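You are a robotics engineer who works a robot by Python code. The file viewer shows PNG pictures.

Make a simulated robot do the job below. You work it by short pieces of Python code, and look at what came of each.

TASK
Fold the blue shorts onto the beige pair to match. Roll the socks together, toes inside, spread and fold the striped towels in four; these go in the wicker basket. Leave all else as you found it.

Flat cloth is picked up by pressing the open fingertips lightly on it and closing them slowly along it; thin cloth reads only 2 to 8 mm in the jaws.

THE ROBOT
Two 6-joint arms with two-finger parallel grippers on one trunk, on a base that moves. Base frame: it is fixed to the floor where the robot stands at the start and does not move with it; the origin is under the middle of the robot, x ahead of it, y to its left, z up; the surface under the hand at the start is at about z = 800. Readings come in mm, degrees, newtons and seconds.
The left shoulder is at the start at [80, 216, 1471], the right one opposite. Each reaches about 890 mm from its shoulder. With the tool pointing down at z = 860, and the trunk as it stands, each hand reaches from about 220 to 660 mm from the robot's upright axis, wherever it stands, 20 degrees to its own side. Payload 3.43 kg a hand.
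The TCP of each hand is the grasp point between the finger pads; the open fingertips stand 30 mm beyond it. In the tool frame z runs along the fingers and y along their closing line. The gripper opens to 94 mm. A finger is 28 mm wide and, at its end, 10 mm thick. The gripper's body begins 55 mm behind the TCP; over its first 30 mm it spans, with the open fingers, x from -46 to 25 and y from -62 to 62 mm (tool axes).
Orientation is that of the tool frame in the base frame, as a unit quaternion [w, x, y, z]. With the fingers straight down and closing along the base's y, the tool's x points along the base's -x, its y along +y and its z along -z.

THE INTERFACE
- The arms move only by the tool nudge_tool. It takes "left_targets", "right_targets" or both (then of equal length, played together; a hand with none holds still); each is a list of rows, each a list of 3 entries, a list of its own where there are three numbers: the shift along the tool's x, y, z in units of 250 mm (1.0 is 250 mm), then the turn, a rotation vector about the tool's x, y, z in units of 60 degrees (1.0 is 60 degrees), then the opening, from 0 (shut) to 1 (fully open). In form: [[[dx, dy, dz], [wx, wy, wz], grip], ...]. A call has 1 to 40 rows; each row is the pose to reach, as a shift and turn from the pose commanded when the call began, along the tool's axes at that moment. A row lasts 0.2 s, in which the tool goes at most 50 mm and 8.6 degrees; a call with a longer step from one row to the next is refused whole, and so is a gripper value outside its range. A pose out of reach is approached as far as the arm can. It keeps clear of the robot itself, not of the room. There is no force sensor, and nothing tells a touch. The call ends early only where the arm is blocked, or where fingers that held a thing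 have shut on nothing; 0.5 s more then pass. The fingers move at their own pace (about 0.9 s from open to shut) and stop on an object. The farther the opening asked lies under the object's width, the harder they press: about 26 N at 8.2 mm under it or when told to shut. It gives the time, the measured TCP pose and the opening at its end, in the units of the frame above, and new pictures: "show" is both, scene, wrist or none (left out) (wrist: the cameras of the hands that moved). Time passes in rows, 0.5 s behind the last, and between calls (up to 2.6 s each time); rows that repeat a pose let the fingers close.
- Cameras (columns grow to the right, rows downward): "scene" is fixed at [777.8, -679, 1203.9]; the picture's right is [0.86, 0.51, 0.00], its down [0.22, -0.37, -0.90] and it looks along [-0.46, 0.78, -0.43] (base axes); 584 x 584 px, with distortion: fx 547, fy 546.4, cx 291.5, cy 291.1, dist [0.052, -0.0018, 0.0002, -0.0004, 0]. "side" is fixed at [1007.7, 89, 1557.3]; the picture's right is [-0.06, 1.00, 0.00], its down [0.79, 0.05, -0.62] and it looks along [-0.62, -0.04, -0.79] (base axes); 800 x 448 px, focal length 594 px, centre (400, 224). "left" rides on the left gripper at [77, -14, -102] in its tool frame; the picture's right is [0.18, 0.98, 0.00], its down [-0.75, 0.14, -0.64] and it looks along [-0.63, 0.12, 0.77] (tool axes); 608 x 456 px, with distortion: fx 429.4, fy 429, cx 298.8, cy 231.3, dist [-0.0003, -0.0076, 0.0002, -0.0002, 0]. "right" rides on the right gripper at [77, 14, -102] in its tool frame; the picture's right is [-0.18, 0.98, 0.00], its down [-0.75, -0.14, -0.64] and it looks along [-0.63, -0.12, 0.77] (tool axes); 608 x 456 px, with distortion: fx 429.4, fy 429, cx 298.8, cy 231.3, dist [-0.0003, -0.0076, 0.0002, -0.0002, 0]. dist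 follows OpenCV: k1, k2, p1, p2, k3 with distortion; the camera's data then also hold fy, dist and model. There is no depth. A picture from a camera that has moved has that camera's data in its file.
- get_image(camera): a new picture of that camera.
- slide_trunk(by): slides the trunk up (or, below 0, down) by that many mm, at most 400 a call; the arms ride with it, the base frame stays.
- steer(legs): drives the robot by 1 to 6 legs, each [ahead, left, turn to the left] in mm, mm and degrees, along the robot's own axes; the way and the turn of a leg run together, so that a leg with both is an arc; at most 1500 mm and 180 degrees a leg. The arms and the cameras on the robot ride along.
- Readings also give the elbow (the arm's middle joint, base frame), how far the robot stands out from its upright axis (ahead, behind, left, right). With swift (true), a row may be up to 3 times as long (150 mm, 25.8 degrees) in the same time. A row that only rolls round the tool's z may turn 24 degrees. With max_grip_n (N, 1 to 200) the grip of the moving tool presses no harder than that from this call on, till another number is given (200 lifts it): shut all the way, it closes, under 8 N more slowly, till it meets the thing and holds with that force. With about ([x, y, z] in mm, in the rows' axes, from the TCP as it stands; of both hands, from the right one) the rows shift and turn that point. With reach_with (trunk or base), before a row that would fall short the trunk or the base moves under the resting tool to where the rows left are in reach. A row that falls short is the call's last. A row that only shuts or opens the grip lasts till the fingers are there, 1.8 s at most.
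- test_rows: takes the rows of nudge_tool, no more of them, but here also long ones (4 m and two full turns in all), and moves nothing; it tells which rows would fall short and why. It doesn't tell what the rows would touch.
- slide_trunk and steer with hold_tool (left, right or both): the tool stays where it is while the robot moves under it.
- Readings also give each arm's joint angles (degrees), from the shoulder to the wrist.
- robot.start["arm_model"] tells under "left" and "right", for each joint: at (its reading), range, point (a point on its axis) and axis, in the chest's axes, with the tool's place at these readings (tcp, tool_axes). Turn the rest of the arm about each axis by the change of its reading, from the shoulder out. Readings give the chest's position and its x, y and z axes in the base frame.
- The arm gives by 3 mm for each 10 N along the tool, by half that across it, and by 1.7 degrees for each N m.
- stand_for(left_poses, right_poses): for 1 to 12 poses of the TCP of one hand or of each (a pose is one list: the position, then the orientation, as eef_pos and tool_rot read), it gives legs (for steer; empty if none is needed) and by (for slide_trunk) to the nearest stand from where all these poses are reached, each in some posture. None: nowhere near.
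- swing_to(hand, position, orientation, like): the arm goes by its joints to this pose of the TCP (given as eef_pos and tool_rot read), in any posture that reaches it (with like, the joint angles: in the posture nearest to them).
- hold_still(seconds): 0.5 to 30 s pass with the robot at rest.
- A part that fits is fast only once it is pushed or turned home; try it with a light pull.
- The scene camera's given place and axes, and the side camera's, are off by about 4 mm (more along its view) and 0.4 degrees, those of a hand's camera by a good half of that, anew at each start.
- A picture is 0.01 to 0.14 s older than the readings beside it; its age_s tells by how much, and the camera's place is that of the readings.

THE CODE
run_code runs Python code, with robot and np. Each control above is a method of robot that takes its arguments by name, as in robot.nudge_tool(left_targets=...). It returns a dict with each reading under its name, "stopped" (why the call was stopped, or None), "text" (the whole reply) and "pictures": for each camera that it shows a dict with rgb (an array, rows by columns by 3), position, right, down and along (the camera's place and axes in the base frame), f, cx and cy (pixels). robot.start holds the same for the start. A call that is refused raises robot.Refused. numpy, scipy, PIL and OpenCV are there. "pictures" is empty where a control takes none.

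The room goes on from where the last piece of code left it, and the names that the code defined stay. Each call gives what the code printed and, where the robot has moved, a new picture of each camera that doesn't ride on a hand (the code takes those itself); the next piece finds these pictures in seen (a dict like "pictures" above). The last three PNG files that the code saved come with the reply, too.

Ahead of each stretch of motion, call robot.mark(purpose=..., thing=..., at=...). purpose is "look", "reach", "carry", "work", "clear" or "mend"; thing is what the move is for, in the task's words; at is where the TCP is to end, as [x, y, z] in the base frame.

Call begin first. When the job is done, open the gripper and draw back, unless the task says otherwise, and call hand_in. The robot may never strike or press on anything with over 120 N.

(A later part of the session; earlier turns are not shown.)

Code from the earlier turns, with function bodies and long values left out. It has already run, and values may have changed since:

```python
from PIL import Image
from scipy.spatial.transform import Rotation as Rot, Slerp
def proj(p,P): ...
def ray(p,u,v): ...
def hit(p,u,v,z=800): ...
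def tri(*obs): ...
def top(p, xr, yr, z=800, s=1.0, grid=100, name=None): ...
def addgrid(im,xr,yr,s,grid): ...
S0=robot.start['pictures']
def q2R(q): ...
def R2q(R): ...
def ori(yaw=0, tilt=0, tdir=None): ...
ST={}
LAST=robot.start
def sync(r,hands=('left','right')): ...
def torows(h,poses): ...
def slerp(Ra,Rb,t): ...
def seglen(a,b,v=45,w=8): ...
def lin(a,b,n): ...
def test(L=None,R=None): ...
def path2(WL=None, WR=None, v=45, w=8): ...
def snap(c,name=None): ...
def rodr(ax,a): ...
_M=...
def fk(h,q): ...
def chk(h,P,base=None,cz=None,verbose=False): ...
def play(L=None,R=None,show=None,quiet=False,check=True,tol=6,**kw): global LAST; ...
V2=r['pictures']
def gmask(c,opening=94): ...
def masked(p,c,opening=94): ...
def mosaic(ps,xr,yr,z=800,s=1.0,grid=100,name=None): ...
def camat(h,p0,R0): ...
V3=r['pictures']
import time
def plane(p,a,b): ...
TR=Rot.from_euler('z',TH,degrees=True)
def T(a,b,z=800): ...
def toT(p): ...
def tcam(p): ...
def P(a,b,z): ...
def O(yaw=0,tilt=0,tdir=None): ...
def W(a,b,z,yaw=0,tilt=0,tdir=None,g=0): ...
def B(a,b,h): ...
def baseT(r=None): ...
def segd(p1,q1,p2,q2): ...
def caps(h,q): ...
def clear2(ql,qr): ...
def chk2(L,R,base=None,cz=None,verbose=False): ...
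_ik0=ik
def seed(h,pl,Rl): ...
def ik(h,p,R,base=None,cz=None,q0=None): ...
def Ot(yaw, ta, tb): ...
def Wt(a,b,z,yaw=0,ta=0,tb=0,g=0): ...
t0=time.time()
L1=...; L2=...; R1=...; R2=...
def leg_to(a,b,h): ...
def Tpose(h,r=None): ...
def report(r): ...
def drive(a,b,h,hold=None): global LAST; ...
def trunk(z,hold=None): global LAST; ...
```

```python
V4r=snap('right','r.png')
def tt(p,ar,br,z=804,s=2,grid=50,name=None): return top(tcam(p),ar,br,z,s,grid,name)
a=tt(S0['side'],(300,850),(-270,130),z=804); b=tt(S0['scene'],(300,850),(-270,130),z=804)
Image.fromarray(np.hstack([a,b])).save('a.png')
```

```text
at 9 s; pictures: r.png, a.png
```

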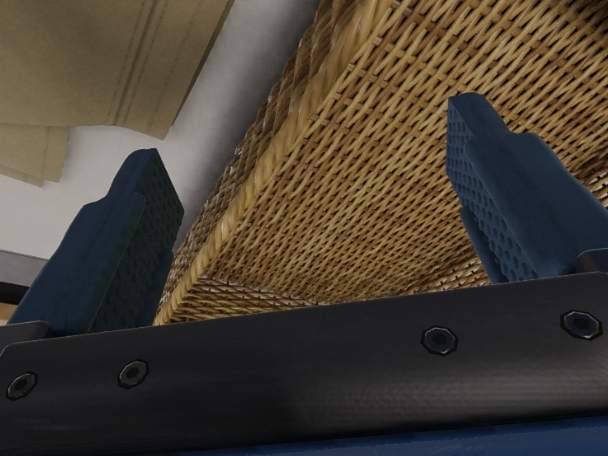

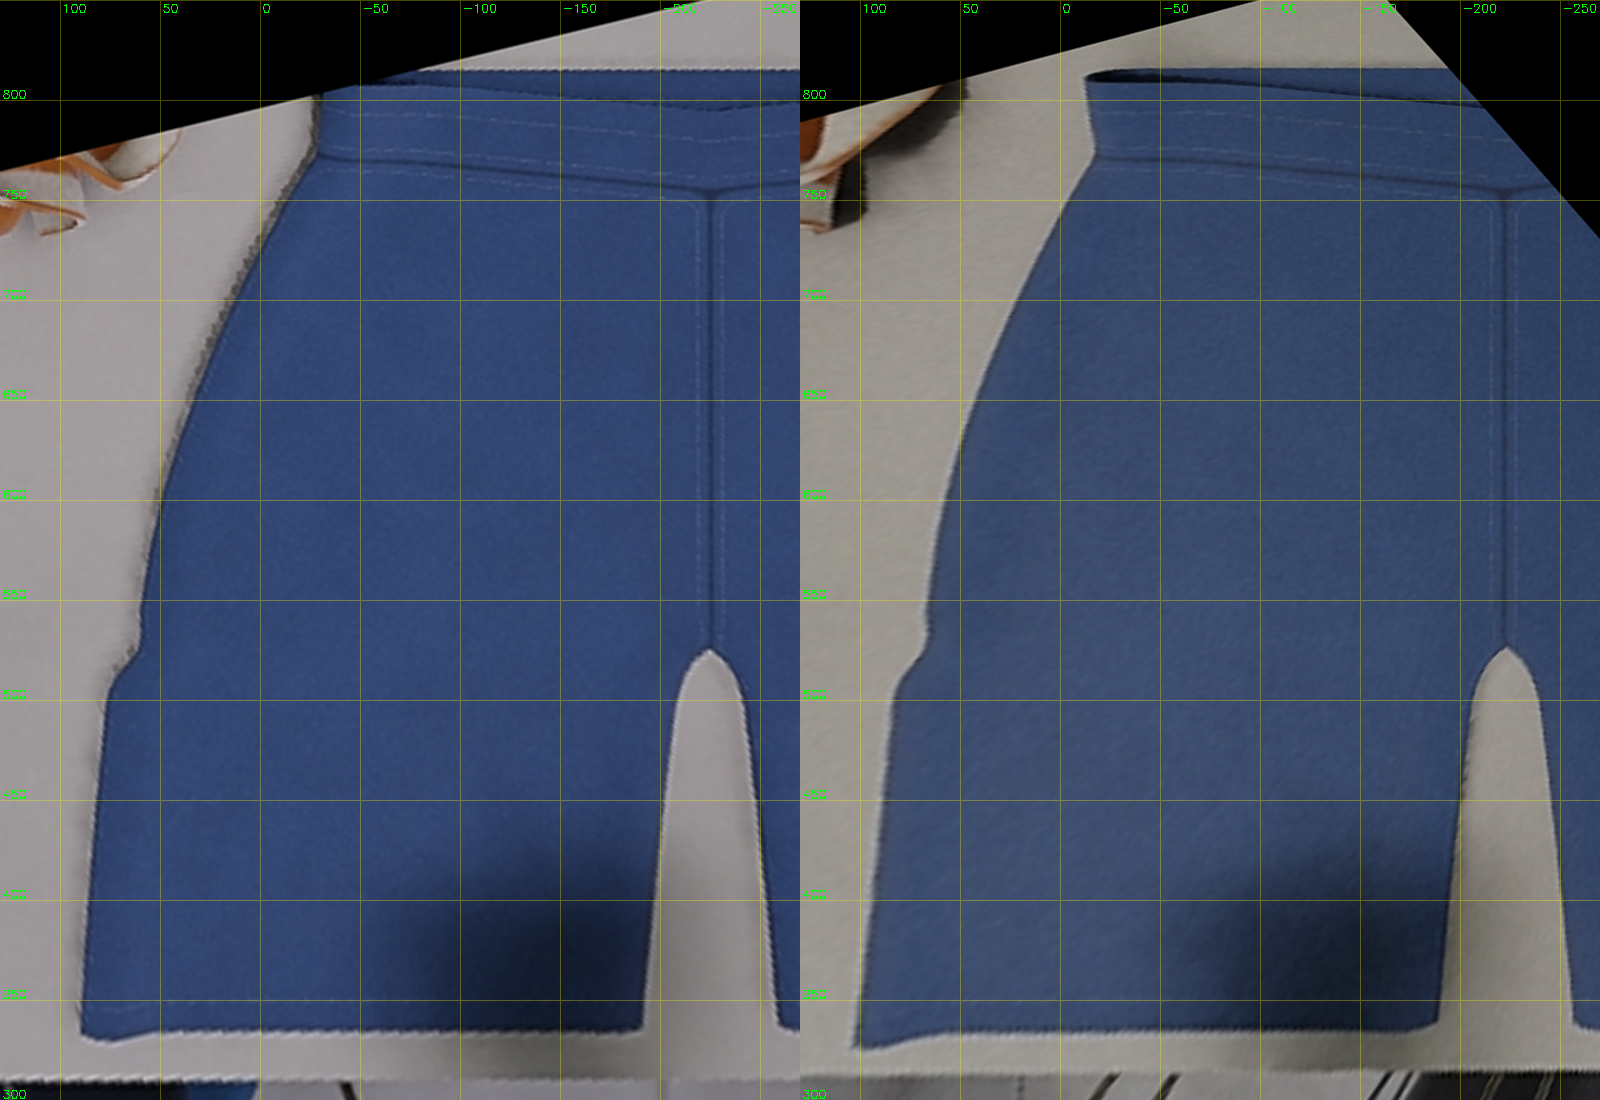

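```python
def smooth(WL=None,WR=None,v=45,w=7.5,blend=0.35,ease=True,minn=1):
    """rows through waypoints with rounded corners; both hands share the timing"""
    hs=[(h,[tuple(ST[h])]+list(Wp)) for h,Wp in(('left',WL),('right',WR)) if Wp]
    n=len(hs[0][1])-1
    d=np.array([max(max(seglen(Wp[i],Wp[i+1],v,w) for h,Wp in hs),1e-3) for i in range(n)]); s=np.r_[0,np.cumsum(d)]
    def at(Wp,t):
        i=int(np.clip(np.searchsorted(s,t,side='right')-1,0,n-1)); u=np.clip((t-s[i])/d[i],0,1)
        a,b=Wp[i],Wp[i+1]
        return (np.asarray(a[0])+(np.asarray(b[0])-np.asarray(a[0]))*u,slerp(a[1],b[1],u),a[2]+(b[2]-a[2])*u)
    def atb(Wp,t):
        for i in range(1,n):
            rr=blend*min(d[i-1],d[i])
            if rr>0 and abs(t-s[i])<rr:
                u=(t-s[i]+rr)/(2*rr); A=at(Wp,s[i]-rr+u*rr); Bq=at(Wp,s[i]+u*rr)
                return (A[0]+(Bq[0]-A[0])*u,slerp(A[1],Bq[1],u),A[2]+(Bq[2]-A[2])*u)
        return at(Wp,t)
    N=max(minn,int(np.ceil(s[-1]+(1.0 if ease and s[-1]>1.5 else 0))))
    wts=np.ones(N)
    if ease and N>2: wts[0]=wts[-1]=0.5
    ts=np.cumsum(wts)/wts.sum()*s[-1]
    out={h:[atb(Wp,t) for t in ts] for h,Wp in hs}
    return out.get('left'),out.get('right')
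def cur(h): return tuple(ST[h])
def both(L,R):
    n=len(L) if L else len(R)
    return (L or [cur('left')]*n),(R or [cur('right')]*n)
g=44/94
L,R=smooth([Wt(420,110,960,0,8,0,0.7),Wt(372,75,858,0,0,0,g)],[Wt(700,-180,940,-10,10,0,0.7),Wt(772,-38,862,0,11,0,g)])
print(len(L),chk2(L,R))
r=play(L,R,show='wrist')
V5=r['pictures']
Image.fromarray(np.hstack([V5['left']['rgb'],V5['right']['rgb']])).save('a.png')
```

```text
16 {'err': 0.1, 'marg': 2.6, 'arm': 211.9, 'trunk': 67.3, 'elbz': 1041.4}
left T[371.   75.  857.4] z-axis [-0.0, 0.0, -1.0] y-axis [-0.0, 1.0, 0.0] grip 43.4 err [-1.  -0.  -0.6] j [-13, -5, 106, 0, -100, -16]
right T[771.7 -37.6 861.4] z-axis [0.19, -0.0, -0.98] y-axis [-0.0, 1.0, -0.0] grip 44.0 err [-0.3  0.4 -0.6] j [-8, 44, 34, -7, -69, 40]
t 12.8 baseT [  96.4 -244.8   29.7] chest z 1405.4 stopped None
at 13 s; pictures: scene, side, a.png
```

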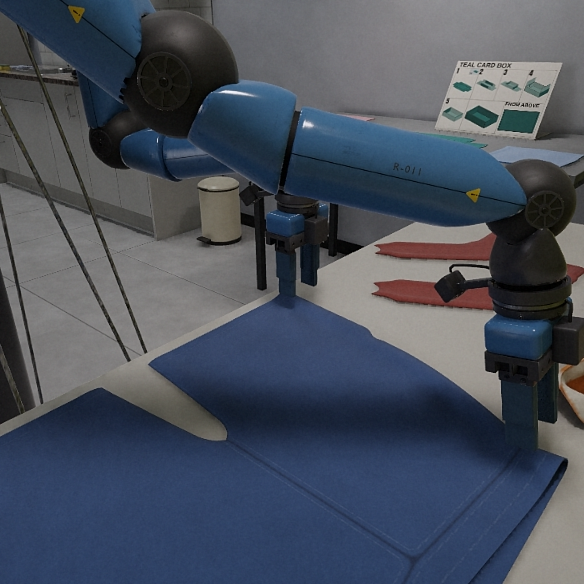

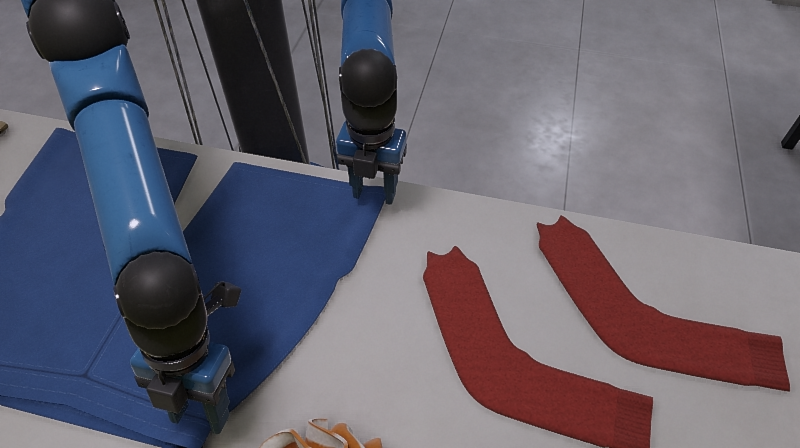

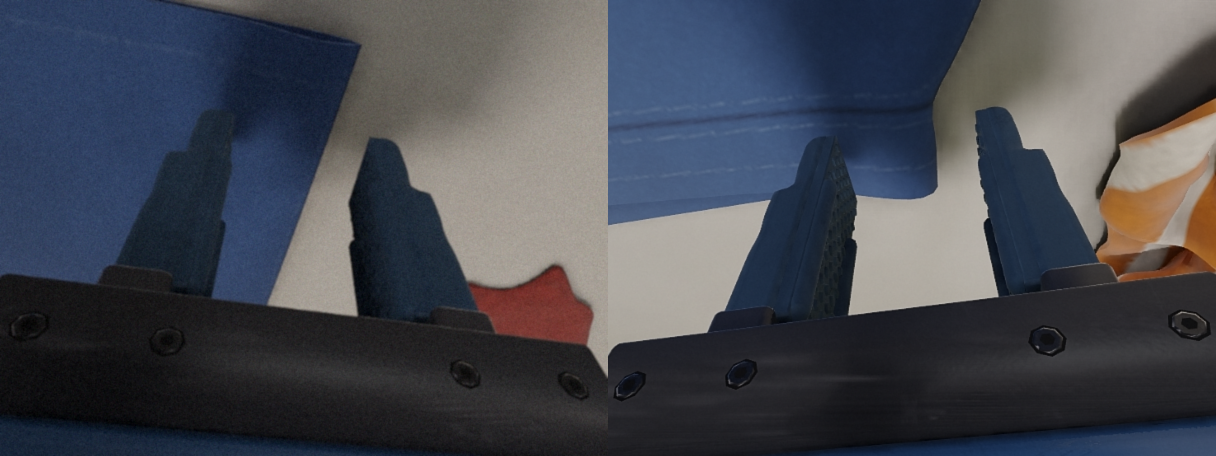

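```python
def hT(p,u,v,z=803): return toT(hit(p,u,v,z))
def triT(*obs):
    X,res=tri(*obs); return toT(X),res
print('hem corner',hT(V5['left'],360,45,805),hT(V5['left'],330,128,805), triT((V5['left'],360,45),(S0['side'],389,188),(S0['scene'],285,291)))
print('waist',hT(V5['right'],934-608,103,805),hT(V5['right'],936-608,190,805), triT((V5['right'],934-608,103),(S0['side'],212,424),(S0['scene'],526,444)))
print('sock toe',triT((V5['left'],557,265),(S0['side'],428,252),(S0['scene'],372,293)))
# fingertip check
for h in('left','right'):
    p0=np.array(LAST[h+'_eef_pos']);R0=q2R(LAST[h+'_tool_rot'])
    print(h,proj(V5[h],p0+R0.apply([[x,y,30] for x in(14,-14) for y in(-22,22)])).round().tolist())
```

```text
hem corner [335.9  89.8 805. ] [368.2  86.9 805. ] (array([335.4,  90.3, 809. ]), array([1.3, 0.5, 0.9]))
waist [773.7 -26.  805. ] [820.8 -31.3 805. ] (array([773.8, -26.5, 809. ]), array([2.4, 1.8, 1.7]))
sock toe (array([432.4, 199.1, 800.2]), array([22.1, 20.3,  6.3]))
left [[241.0, 111.0], [371.0, 133.0], [233.0, 182.0], [349.0, 200.0]]
right [[228.0, 137.0], [358.0, 115.0], [250.0, 203.0], [366.0, 185.0]]
at 13 s; pictures: none, as the robot has not moved
```

```python
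L,R=smooth([Wt(372,75,830,0,0,0,g)],[Wt(768,-38,832,0,10,0,g)],v=12)
r=play(L,R,show='wrist')
Image.fromarray(np.hstack([r['pictures']['left']['rgb'],r['pictures']['right']['rgb']])).save('a.png')
```

```text
Traceback (most recent call last):
  File "code20", line 3, in <module>
    r=play(L,R,show='wrist')
  File "code6", line 11, in play
    if c['err']>1.0: raise RuntimeError(f'{h} unreachable {c}')
                     ^^^^^^^^^^^^^^^^^^^^^^^^^^^^^^^^^^^^^^^^^^
RuntimeError: right unreachable {'err': np.float64(5.5), 'margin': np.float64(4.3), 'elbz': 1178}
at 13 s; pictures: none, as the robot has not moved
```

```python
for a_,t_ in((765,12),(764,13),(762,13)):
    print(ik('right',*Wt(a_,-38,832,0,t_)[:2])[:3])
L,R=smooth([Wt(372,75,830,0,0,0,g)],[Wt(764,-37,832.5,0,13,0,g)],v=12)
t=test(L,R)
r=play(L,R,show='wrist')
Image.fromarray(np.hstack([r['pictures']['left']['rgb'],r['pictures']['right']['rgb']])).save('a.png')
```

```text
(array([ -8.5,  49. ,  16.9,  -8.8, -56.8,  42.5]), np.float64(0.14863093732582927), np.float64(14.944226862807607))
(array([ -8.8,  45.9,  23.1,  -9.4, -59.1,  42.7]), np.float64(0.07035495996444673), np.float64(21.138110051648045))
(array([ -9. ,  44.8,  25.2,  -9.3, -60.2,  42.6]), np.float64(0.04218005793053418), np.float64(23.236739199714453))
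every row is in reach
left T[371.6  75.4 832.3] z-axis [0.0, -0.0, -1.0] y-axis [-0.0, 1.0, -0.0] grip 43.2 err [-0.4  0.4  2.3] j [-13, -5, 101, 0, -96, -17]
right T[763.9 -37.6 834.5] z-axis [0.23, -0.0, -0.97] y-axis [-0.0, 1.0, -0.0] grip 44.0 err [-0.1 -0.6  2. ] j [-9, 44, 28, -9, -62, 42]
t 14.0 baseT [  96.4 -244.7   29.7] chest z 1405.7 stopped None
at 14 s; pictures: scene, side, a.png
```

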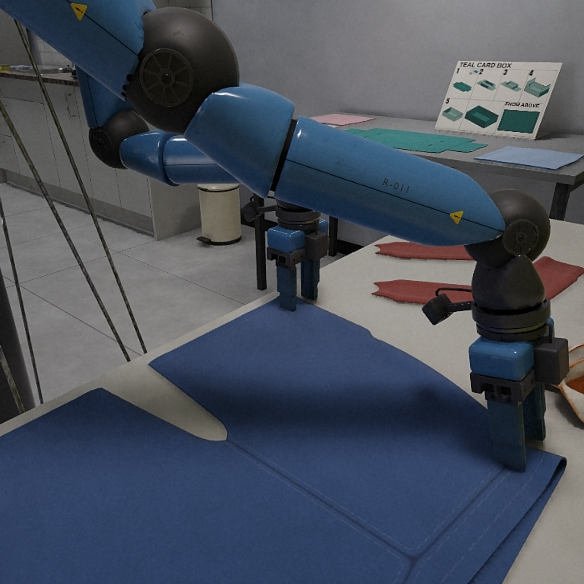

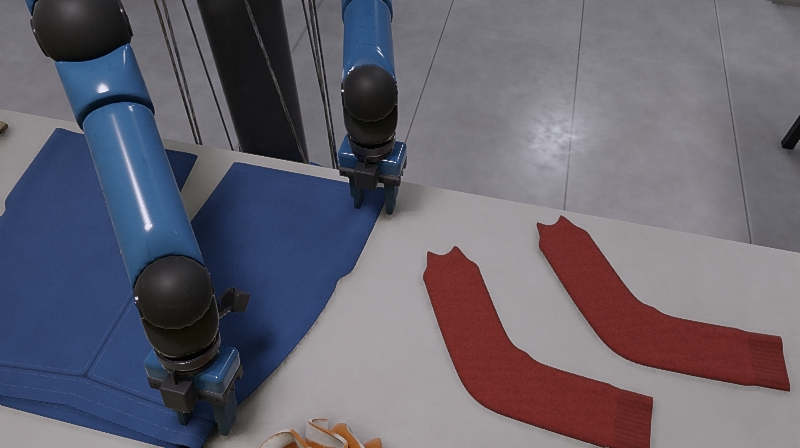

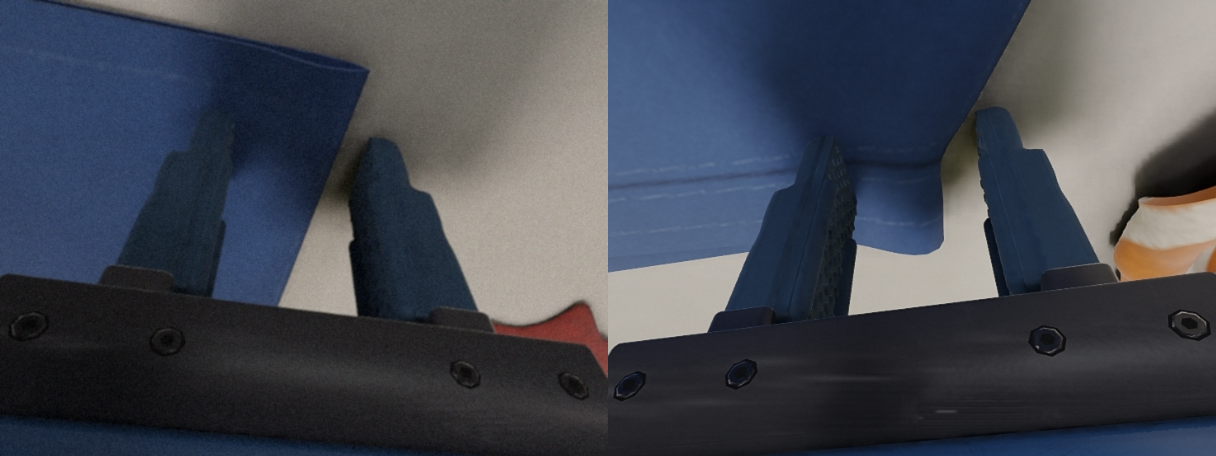

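```python
def close_rows(h,shift=(0,0,0),n=6,gend=0.0,hold=1):
    a=cur(h); b=(a[0]+TR.apply(np.array(shift,float)),a[1],gend)
    return lin(a,b,n)+[b]*hold
def wr(r,name='a.png',s=1):
    ims=[r['pictures'][c]['rgb'] for c in('left','right') if c in r['pictures']]
    im=Image.fromarray(np.hstack(ims)); im=im.resize((int(im.width*s),int(im.height*s)),Image.LANCZOS); im.save(name)
r=play(close_rows('left',(0,-12,0.5)),close_rows('right',(0,-12,0.5)),show='wrist'); wr(r)
```

```text
left T[372.2  63.9 832.9] z-axis [0.0, 0.0, -1.0] y-axis [-0.01, 1.0, 0.0] grip 3.2 err [0.2 0.9 2.4] j [-15, -6, 102, 0, -96, -14]
right T[763.6 -48.3 834.8] z-axis [0.23, 0.0, -0.97] y-axis [-0.0, 1.0, 0.0] grip 5.0 err [-0.4  0.7  1.8] j [-8, 40, 34, -9, -64, 41]
t 16.0 baseT [  96.4 -244.7   29.7] chest z 1405.5 stopped None
at 16 s; pictures: scene, side, a.png
```

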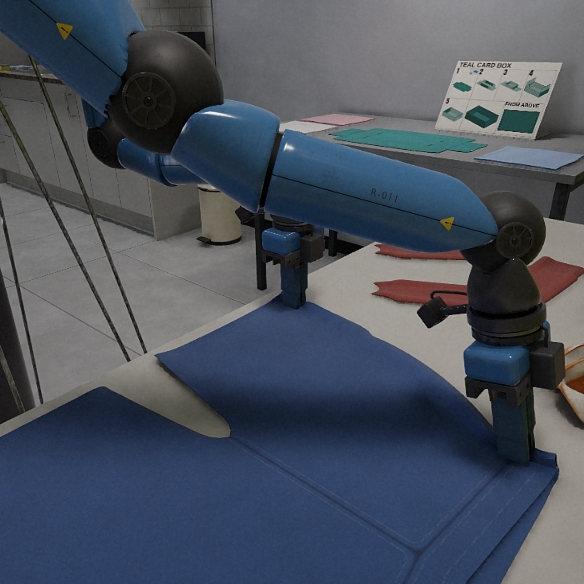

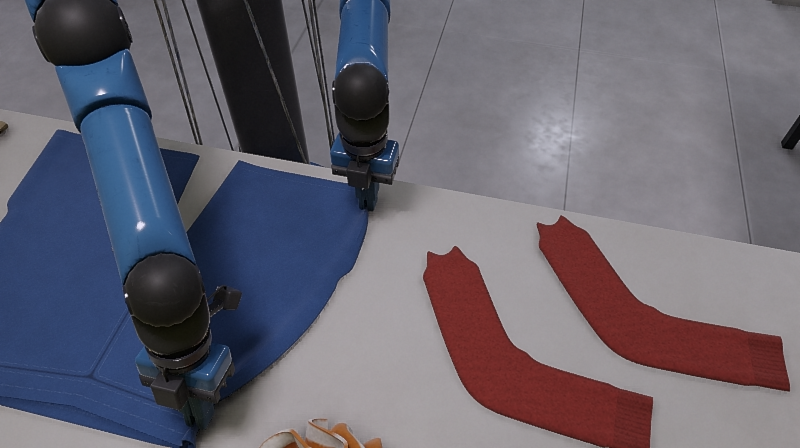

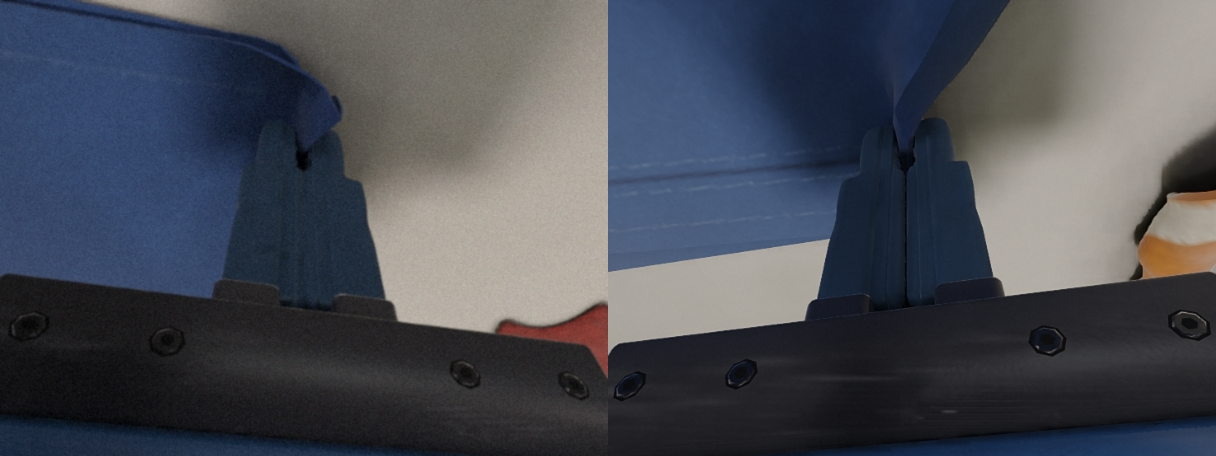

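```python
def Wp(a,b,z,yaw=0,ta=0,tb=0,g=0):
    R_=Ot(yaw,ta,tb); return (P(a,b,z)-R_.apply([0,0,30]),R_,g)
sd=snap('side'); sc=snap('scene')
print('crotch',hT(sc,231,434),'waist c',hT(sc,421,551),hT(sd,92,375))
for hb in(-390,-410):
  for tl in(22,28):
    print(hb,tl,chk2([Wp(372,-15+hb+245,920,0,6,0)],[Wp(770,-90,885,0,tl,0)],B(98,hb,30),1405),
     chk2([Wp(372,-490,818,0,0,28)],[Wp(770,-385,818,0,15,30)],B(98,hb-265,30),1405))
L,R=smooth([Wp(372,48,850),Wp(372,-15,920,0,6,0)],[Wp(770,-58,840,0,15,0),Wp(770,-90,885,0,26,0)],v=30)
print(chk2(L,R))
robot.mark(purpose='work',thing='blue shorts',at=P(372,-500,845).tolist())
r=play(L,R)
```

```text
crotch [ 524.  -212.4  803. ] waist c [ 753.7 -209.1  803. ] [ 750.  -215.5  803. ]
-390 22 {'err': 0.1, 'marg': 3.7, 'arm': 96.7, 'trunk': 67.5, 'elbz': 1041.1} {'err': 0.0, 'marg': 8.7, 'arm': 41.7, 'trunk': 26.2, 'elbz': 1042.9}
-390 28 {'err': 0.1, 'marg': 3.7, 'arm': 87.7, 'trunk': 67.5, 'elbz': 1041.1} {'err': 0.0, 'marg': 8.7, 'arm': 41.7, 'trunk': 26.2, 'elbz': 1042.9}
-410 22 {'err': 5.1, 'marg': 3.7, 'arm': 110.7, 'trunk': 67.5, 'elbz': 1041.1} {'err': 0.1, 'marg': 9.8, 'arm': 59.5, 'trunk': 33.0, 'elbz': 1042.0}
-410 28 {'err': 0.1, 'marg': 3.7, 'arm': 84.4, 'trunk': 67.5, 'elbz': 1041.1} {'err': 0.1, 'marg': 9.8, 'arm': 59.5, 'trunk': 33.0, 'elbz': 1042.0}
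{'err': 0.1, 'marg': 3.8, 'arm': 130.2, 'trunk': 67.0, 'elbz': 1041.4}
left T[368.9 -14.9 949.7] z-axis [0.1, -0.0, -1.0] y-axis [0.0, 1.0, -0.0] grip 2.8 err [ 0.   0.1 -0.1] j [-29, -8, 125, 0, -112, 0]
right T[756.6 -89.9 911.3] z-axis [0.43, 0.0, -0.9] y-axis [-0.0, 1.0, 0.0] grip 4.8 err [-0.3  0.1 -0.7] j [-8, 23, 76, -16, -78, 38]
t 17.7 baseT [  96.4 -244.7   29.7] chest z 1405.4 stopped None
at 18 s; pictures: scene, side
```

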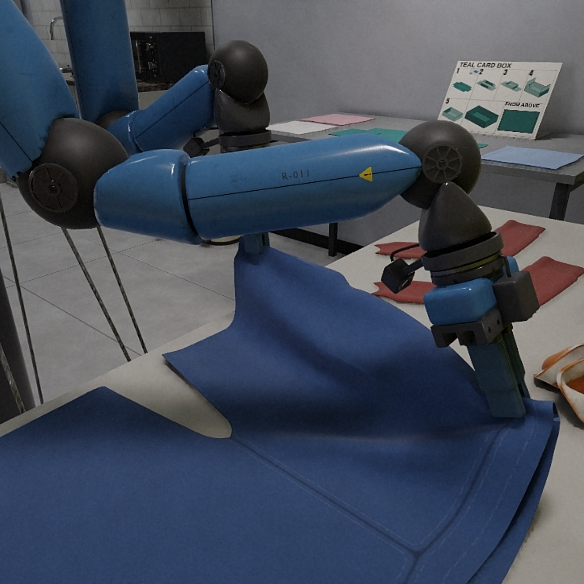

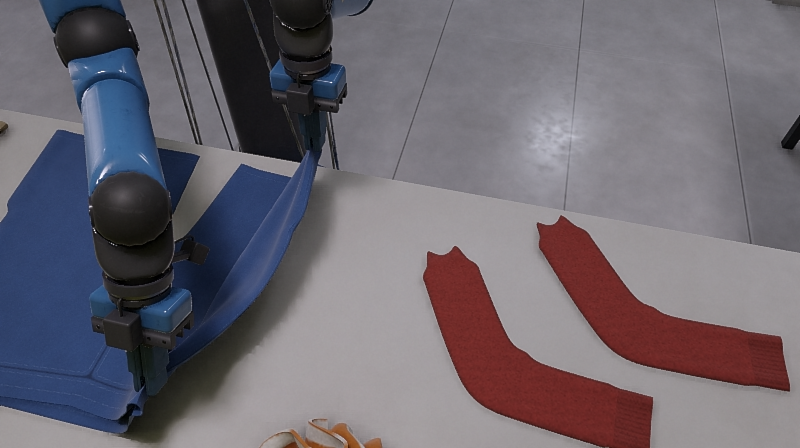

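```python
r=drive(98,-400,30,hold='right')
sc1=snap('scene','a.png')
print(r['left_grip_width'],r['right_grip_width'])
if r['stopped'] is None and r['left_grip_width']>1.5 and r['right_grip_width']>1.5:
    r=drive(98,-655,30)
```

```text
left T[ 369.2 -168.6  949.5] z-axis [0.1, -0.0, -1.0] y-axis [-0.01, 1.0, -0.0] grip 2.6 err [0. 0. 0.] j [-29, -8, 125, 0, -112, 0]
right T[756.1 -89.6 911.7] z-axis [0.43, -0.0, -0.9] y-axis [0.0, 1.0, -0.0] grip 4.8 err [0. 0. 0.] j [-19, 48, 32, -22, -64, 56]
t 22.8 baseT [ 101.8 -400.1   30. ] chest z 1405.4 stopped None
2.6 4.8
left T[ 367.1 -424.2  949.6] z-axis [0.1, 0.0, -0.99] y-axis [-0.0, 1.0, 0.0] grip 2.6 err [0. 0. 0.] j [-29, -8, 125, 0, -112, 0]
right T[ 754.3 -346.4  912. ] z-axis [0.43, -0.0, -0.9] y-axis [0.0, 1.0, 0.0] grip 4.8 err [0. 0. 0.] j [-19, 48, 32, -22, -64, 56]
t 25.5 baseT [  97.4 -651.3   30. ] chest z 1405.4 stopped None
at 26 s; pictures: scene, side, a.png
```

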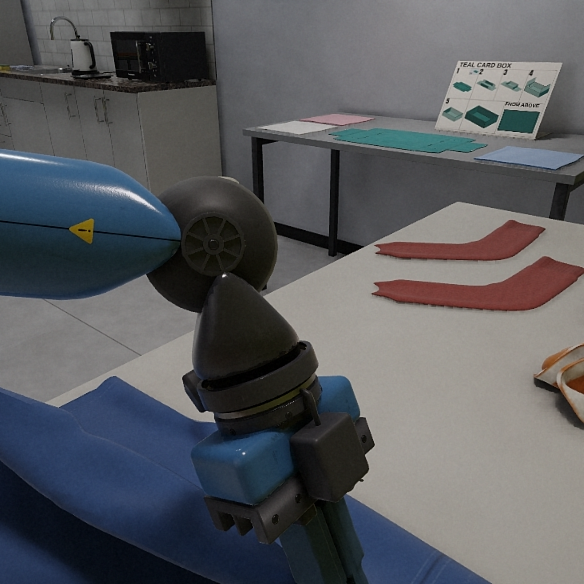

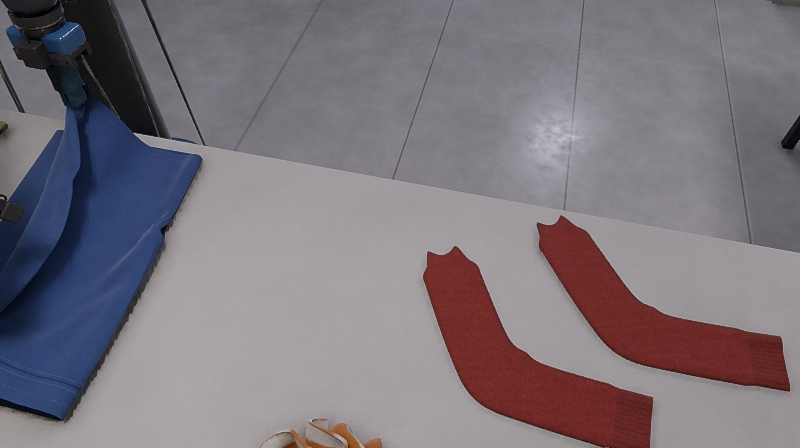

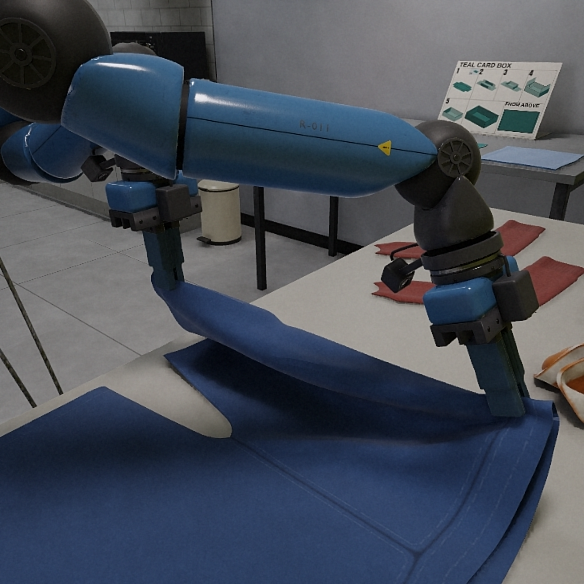

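```python
sd=seen['side']; sc=seen['scene']
a=tt(sd,(300,850),(-600,-150),z=805,s=1.6); b=tt(sc,(300,850),(-600,-150),z=805,s=1.6)
Image.fromarray(np.hstack([a,b])).save('a.png')
pl=snap('left');pr=snap('right')
Image.fromarray(np.hstack([pl['rgb'],pr['rgb']])).save('b.png')
```

```text
at 26 s; pictures: a.png, b.png
```

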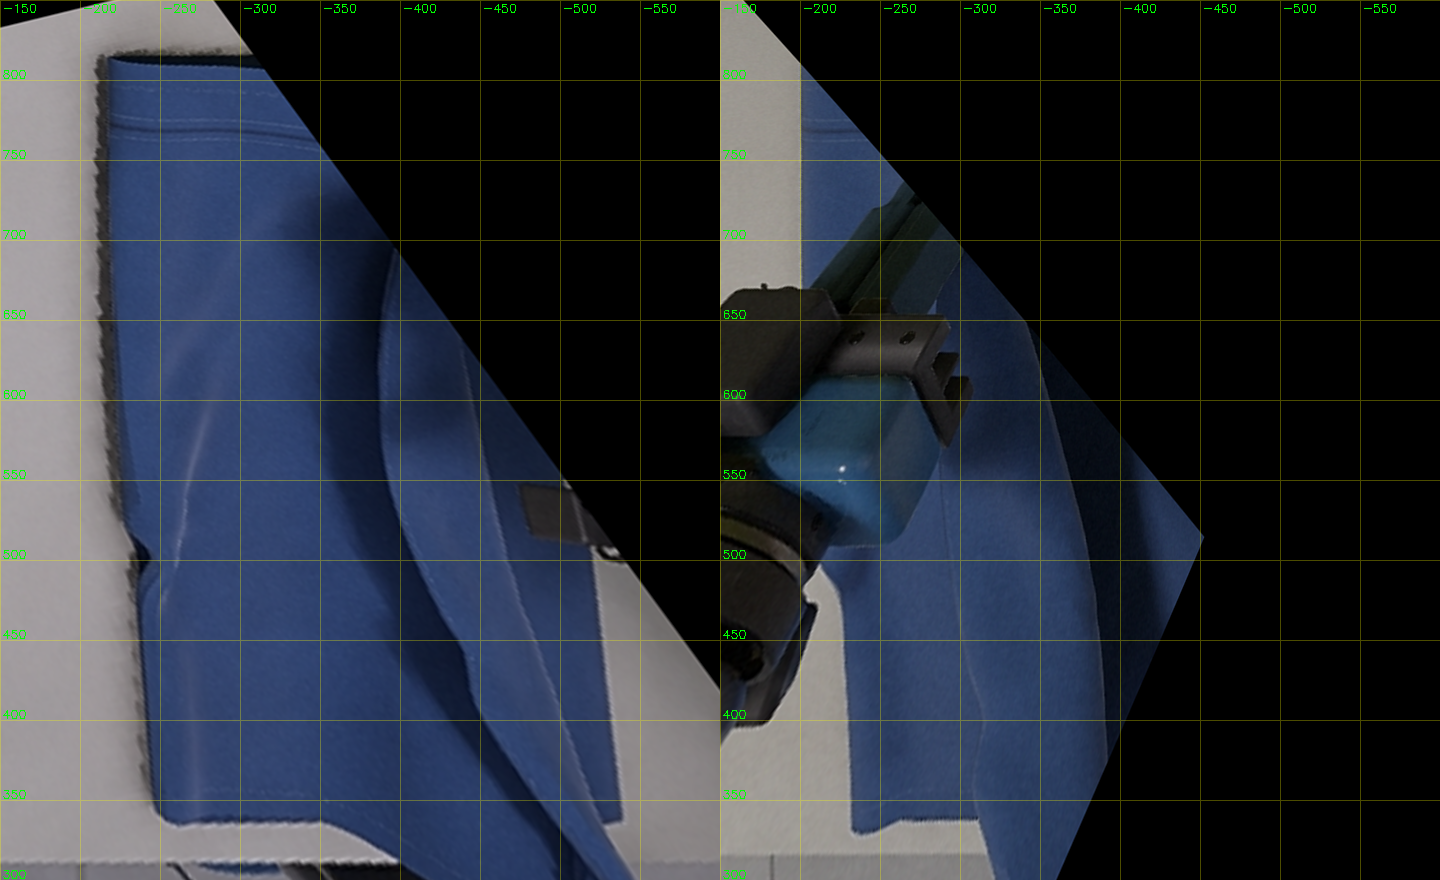

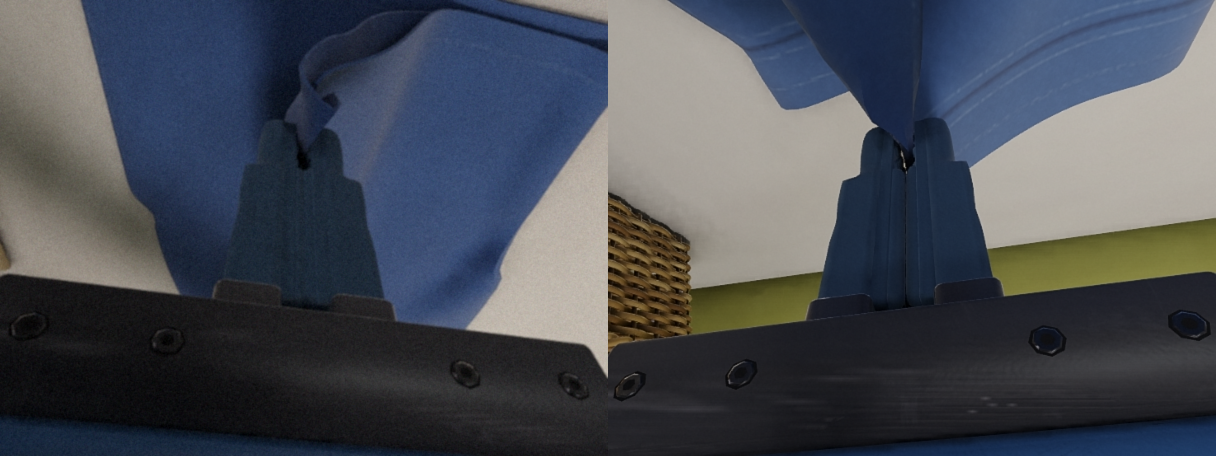

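```python
L,R=smooth([Wp(372,-478,872,0,3,18),Wp(372,-508,820,0,0,38)],[Wp(769,-372,855,0,20,18),Wp(768,-388,822,0,14,38)],v=28,w=6)
print(len(L),chk2(L,R)); t=test(L,R)
if 'every row' in t['text']:
    r=play(L,R,show='wrist'); wr(r)
```

```text
8 {'err': 0.1, 'marg': 4.4, 'arm': 14.9, 'trunk': 7.3, 'elbz': 1041.3}
left hand would fall short: row 6, 7, 8 (row 6: the arm would meet the robot's body; short by 6.0 mm and 2.0 degrees; no clear posture reaches the last pose from here; it does with the base -100.0 mm ahead and 0.0 to the left; it does with the tool turned by [-15.0, 3.0, 0.0] degrees about the base axes; with reach_with the robot looks for a place from which the rows are in reach)
at 26 s; pictures: scene, side
```

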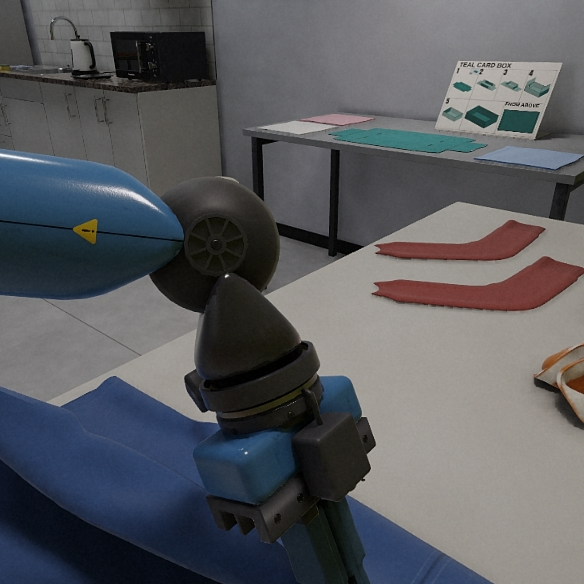

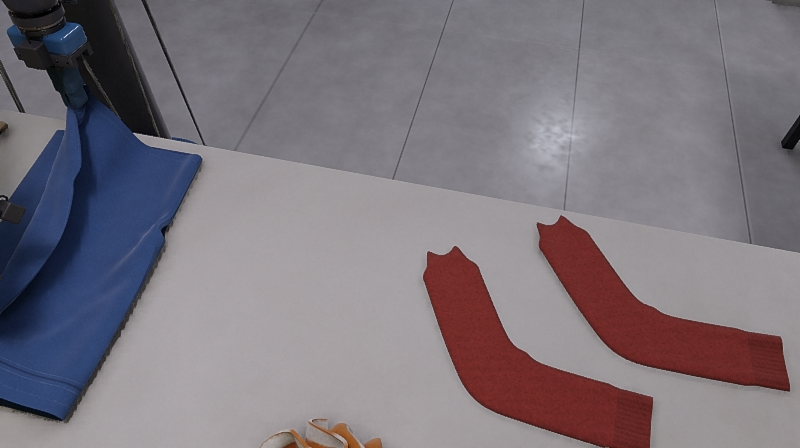

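```python
for tb,ta in((28,0),(24,-3),(20,-3),(16,-3)):
    L,R=smooth([Wp(372,-478,872,0,3,tb/2),Wp(372,-508,817,0,ta,tb)],[Wp(769,-372,855,0,20,18),Wp(768,-388,822,0,14,38)],v=28,w=6)
    print(tb,len(L),chk2(L,R)); t=test(L,R)
    if 'every row' in t['text']:
        r=play(L,R,show='wrist'); wr(r); break
```

```text
28 8 {'err': 0.1, 'marg': 4.4, 'arm': 25.2, 'trunk': 19.1, 'elbz': 1041.3}
left hand would fall short: row 8 (row 8: the arm would meet the robot's body; short by 11.0 mm and 2.0 degrees; no clear posture reaches the last pose from here; it does with the base -100.0 mm ahead and 0.0 to the left; it does with the tool turned by [-15.0, 3.0, 0.0] degrees about the base axes; with reach_with the robot looks for a place from which the rows are in reach)
24 8 {'err': 0.1, 'marg': 4.5, 'arm': 26.1, 'trunk': 26.9, 'elbz': 1041.3}
left hand would fall short: row 8 (row 8: the arm would meet the robot's body; short by 7.0 mm and 1.0 degrees; no clear posture reaches the last pose from here; it does with the base -71.0 mm ahead and 71.0 to the left; it does with the tool turned by [-15.0, 2.0, 1.0] degrees about the base axes; with reach_with the robot looks for a place from which the rows are in reach)
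20 8 {'err': 0.1, 'marg': 4.5, 'arm': 33.4, 'trunk': 32.1, 'elbz': 1041.3}
every row is in reach
left T[ 373.7 -517.5  845.6] z-axis [-0.05, 0.34, -0.94] y-axis [0.01, 0.94, 0.34] grip 2.8 err [0.2 0.8 0.4] j [-56, 1, 95, -17, -107, 23]
right T[ 761.4 -405.6  844.9] z-axis [0.22, 0.61, -0.76] y-axis [-0.08, 0.79, 0.61] grip 4.8 err [0.1 0.7 0.1] j [-1, 30, 46, 33, -47, 15]
t 27.8 baseT [  97.5 -651.2   30.1] chest z 1405.4 stopped None
at 28 s; pictures: scene, side, a.png
```

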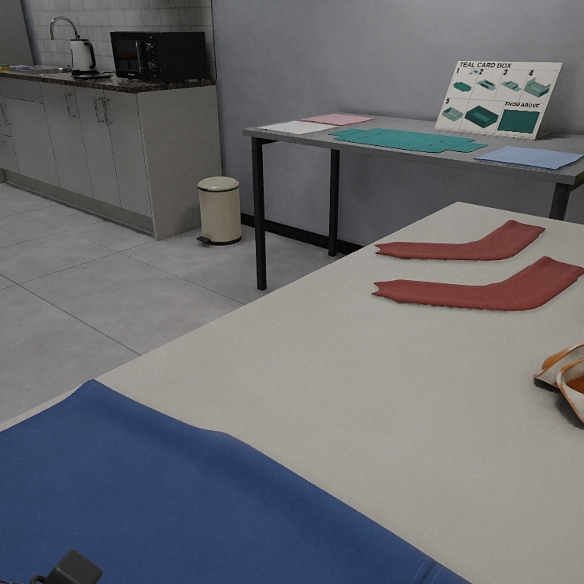

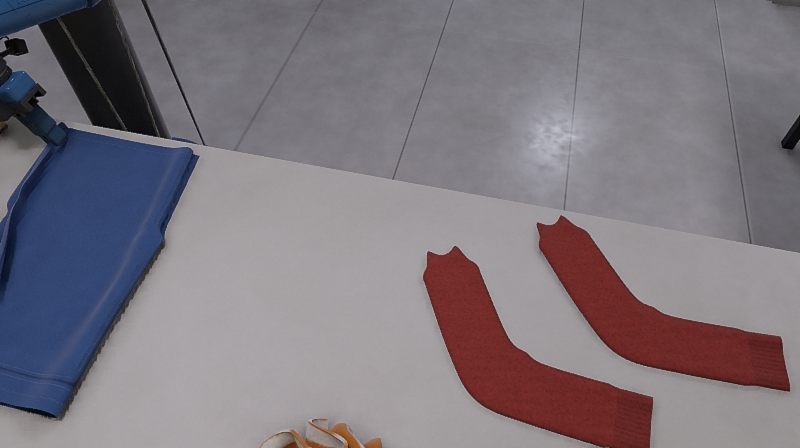

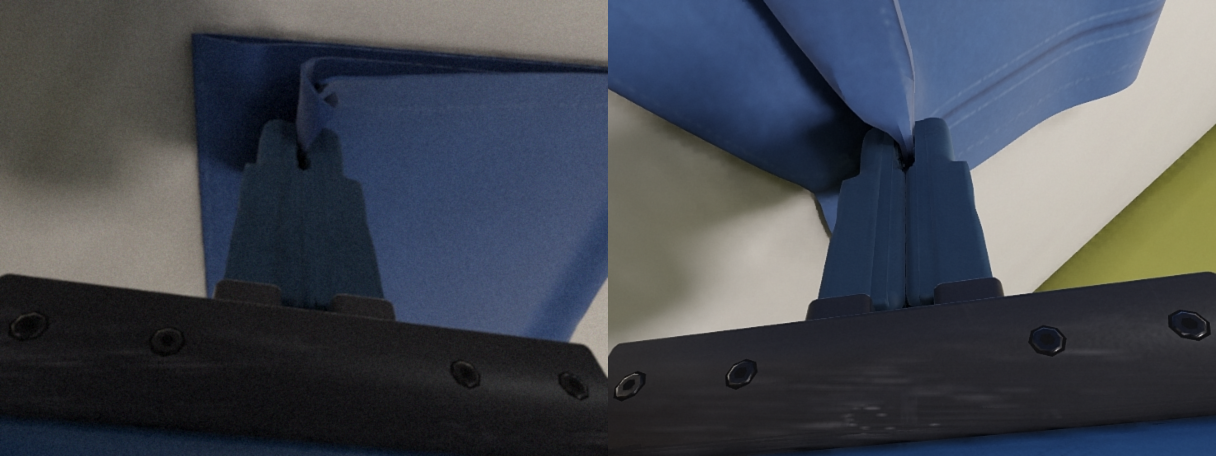

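```python
robot.mark(purpose='clear',thing='blue shorts',at=P(400,-480,940).tolist())
L1,R1=path2([Wp(372,-508,824,0,-3,18,0.4)],[Wp(768,-396,832,0,14,38,0.4)],v=4)
L1=L1[-1:]*1; R1=R1[-1:]*1
L1=lin(cur('left'),L1[0],3); R1=lin(cur('right'),R1[0],3)
s0=dict(ST); ST['left']=list(L1[-1]); ST['right']=list(R1[-1])
L2,R2=smooth([Wp(375,-506,865,0,0,12,0.5),Wp(385,-460,915,0,6,5,0.6)],[Wp(765,-420,870,0,14,28,0.5),Wp(690,-450,950,0,14,8,0.6)],v=40)
ST.update(s0)
L=L1+L2;R=R1+R2
print(len(L),chk2(L,R)); t=test(L,R)
if 'every row' in t['text']:
    r=play(L,R,show='wrist'); wr(r)
```

```text
9 {'err': 0.1, 'marg': 4.0, 'arm': 33.3, 'trunk': 32.8, 'elbz': 1041.4}
every row is in reach
left T[ 381.7 -461.3  945. ] z-axis [0.1, 0.09, -0.99] y-axis [-0.0, 1.0, 0.09] grip 55.2 err [-0.1  1.3  0.3] j [-40, -5, 121, -6, -111, 7]
right T[ 682.9 -453.8  978.9] z-axis [0.25, 0.14, -0.96] y-axis [-0.02, 0.99, 0.14] grip 55.2 err [0.1 0.3 0.1] j [-12, 22, 91, -3, -97, 41]
t 30.3 baseT [  97.3 -651.2   30.1] chest z 1405.4 stopped None
at 30 s; pictures: scene, side, a.png
```

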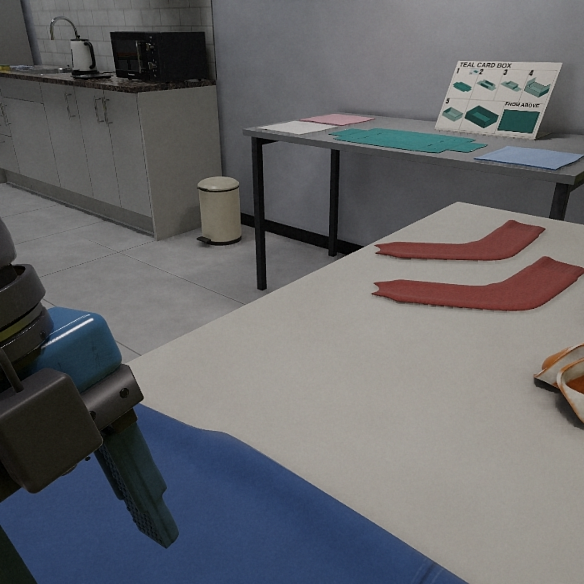

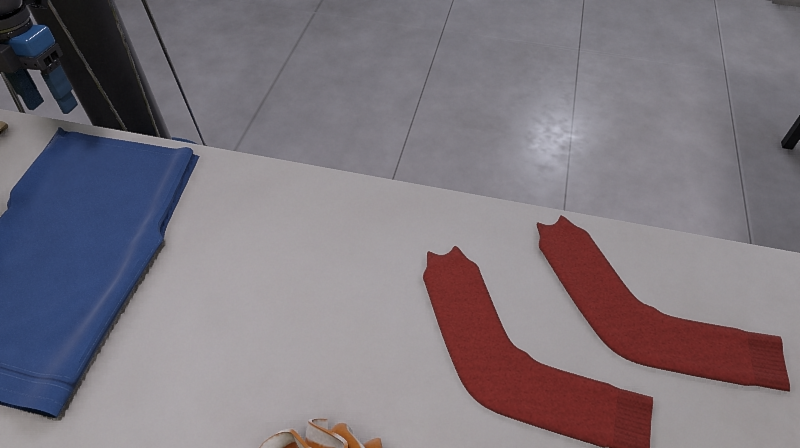

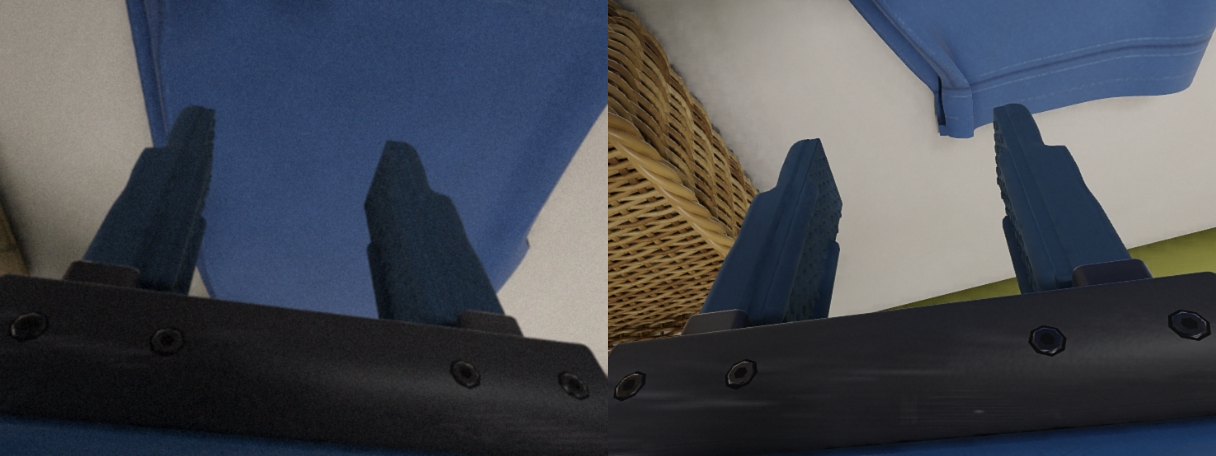

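```python
V6=r['pictures']; sd=seen['side']
a=tt(sd,(300,850),(-600,-180),z=808,s=1.6)
b=mosaic([tcam(masked(V6['left'],'left',50)),],(300,850),(-600,-180),808,1.6,50)
c=mosaic([tcam(masked(V6['right'],'right',50)),],(300,850),(-600,-180),808,1.6,50)
Image.fromarray(np.hstack([a,b,c])).save('a.png')
Image.fromarray(sd['rgb'][100:440,0:230]).resize((690,1020),Image.LANCZOS).save('b.png')
a=mosaic([tcam(masked(V4r,'right')),tcam(masked(V3['right'],'right'))],(300,720),(-1000,-580),810,2,50,name='c.png')
print('beige hem corner',triT((V4r,59,180),(V3['right'],369,234)),triT((V4r,42,185),(V3['right'],355,239)), triT((V4r,163,138),(V2['right'],118,79)),triT((V4r,59,180),(V2['right'],44,95),(V3['right'],369,234)))
```

```text
beige hem corner (array([ 534.7, -912.3,  811.1]), array([0.7, 0.7])) (array([ 520.7, -932.6,  806.2]), array([0.7, 0.7])) (array([ 605. , -821.9,  809.2]), array([0.5, 0.5])) (array([ 533.6, -912.9,  810.3]), array([1.1, 2.4, 1.7]))
at 30 s; pictures: b.png, c.png
```

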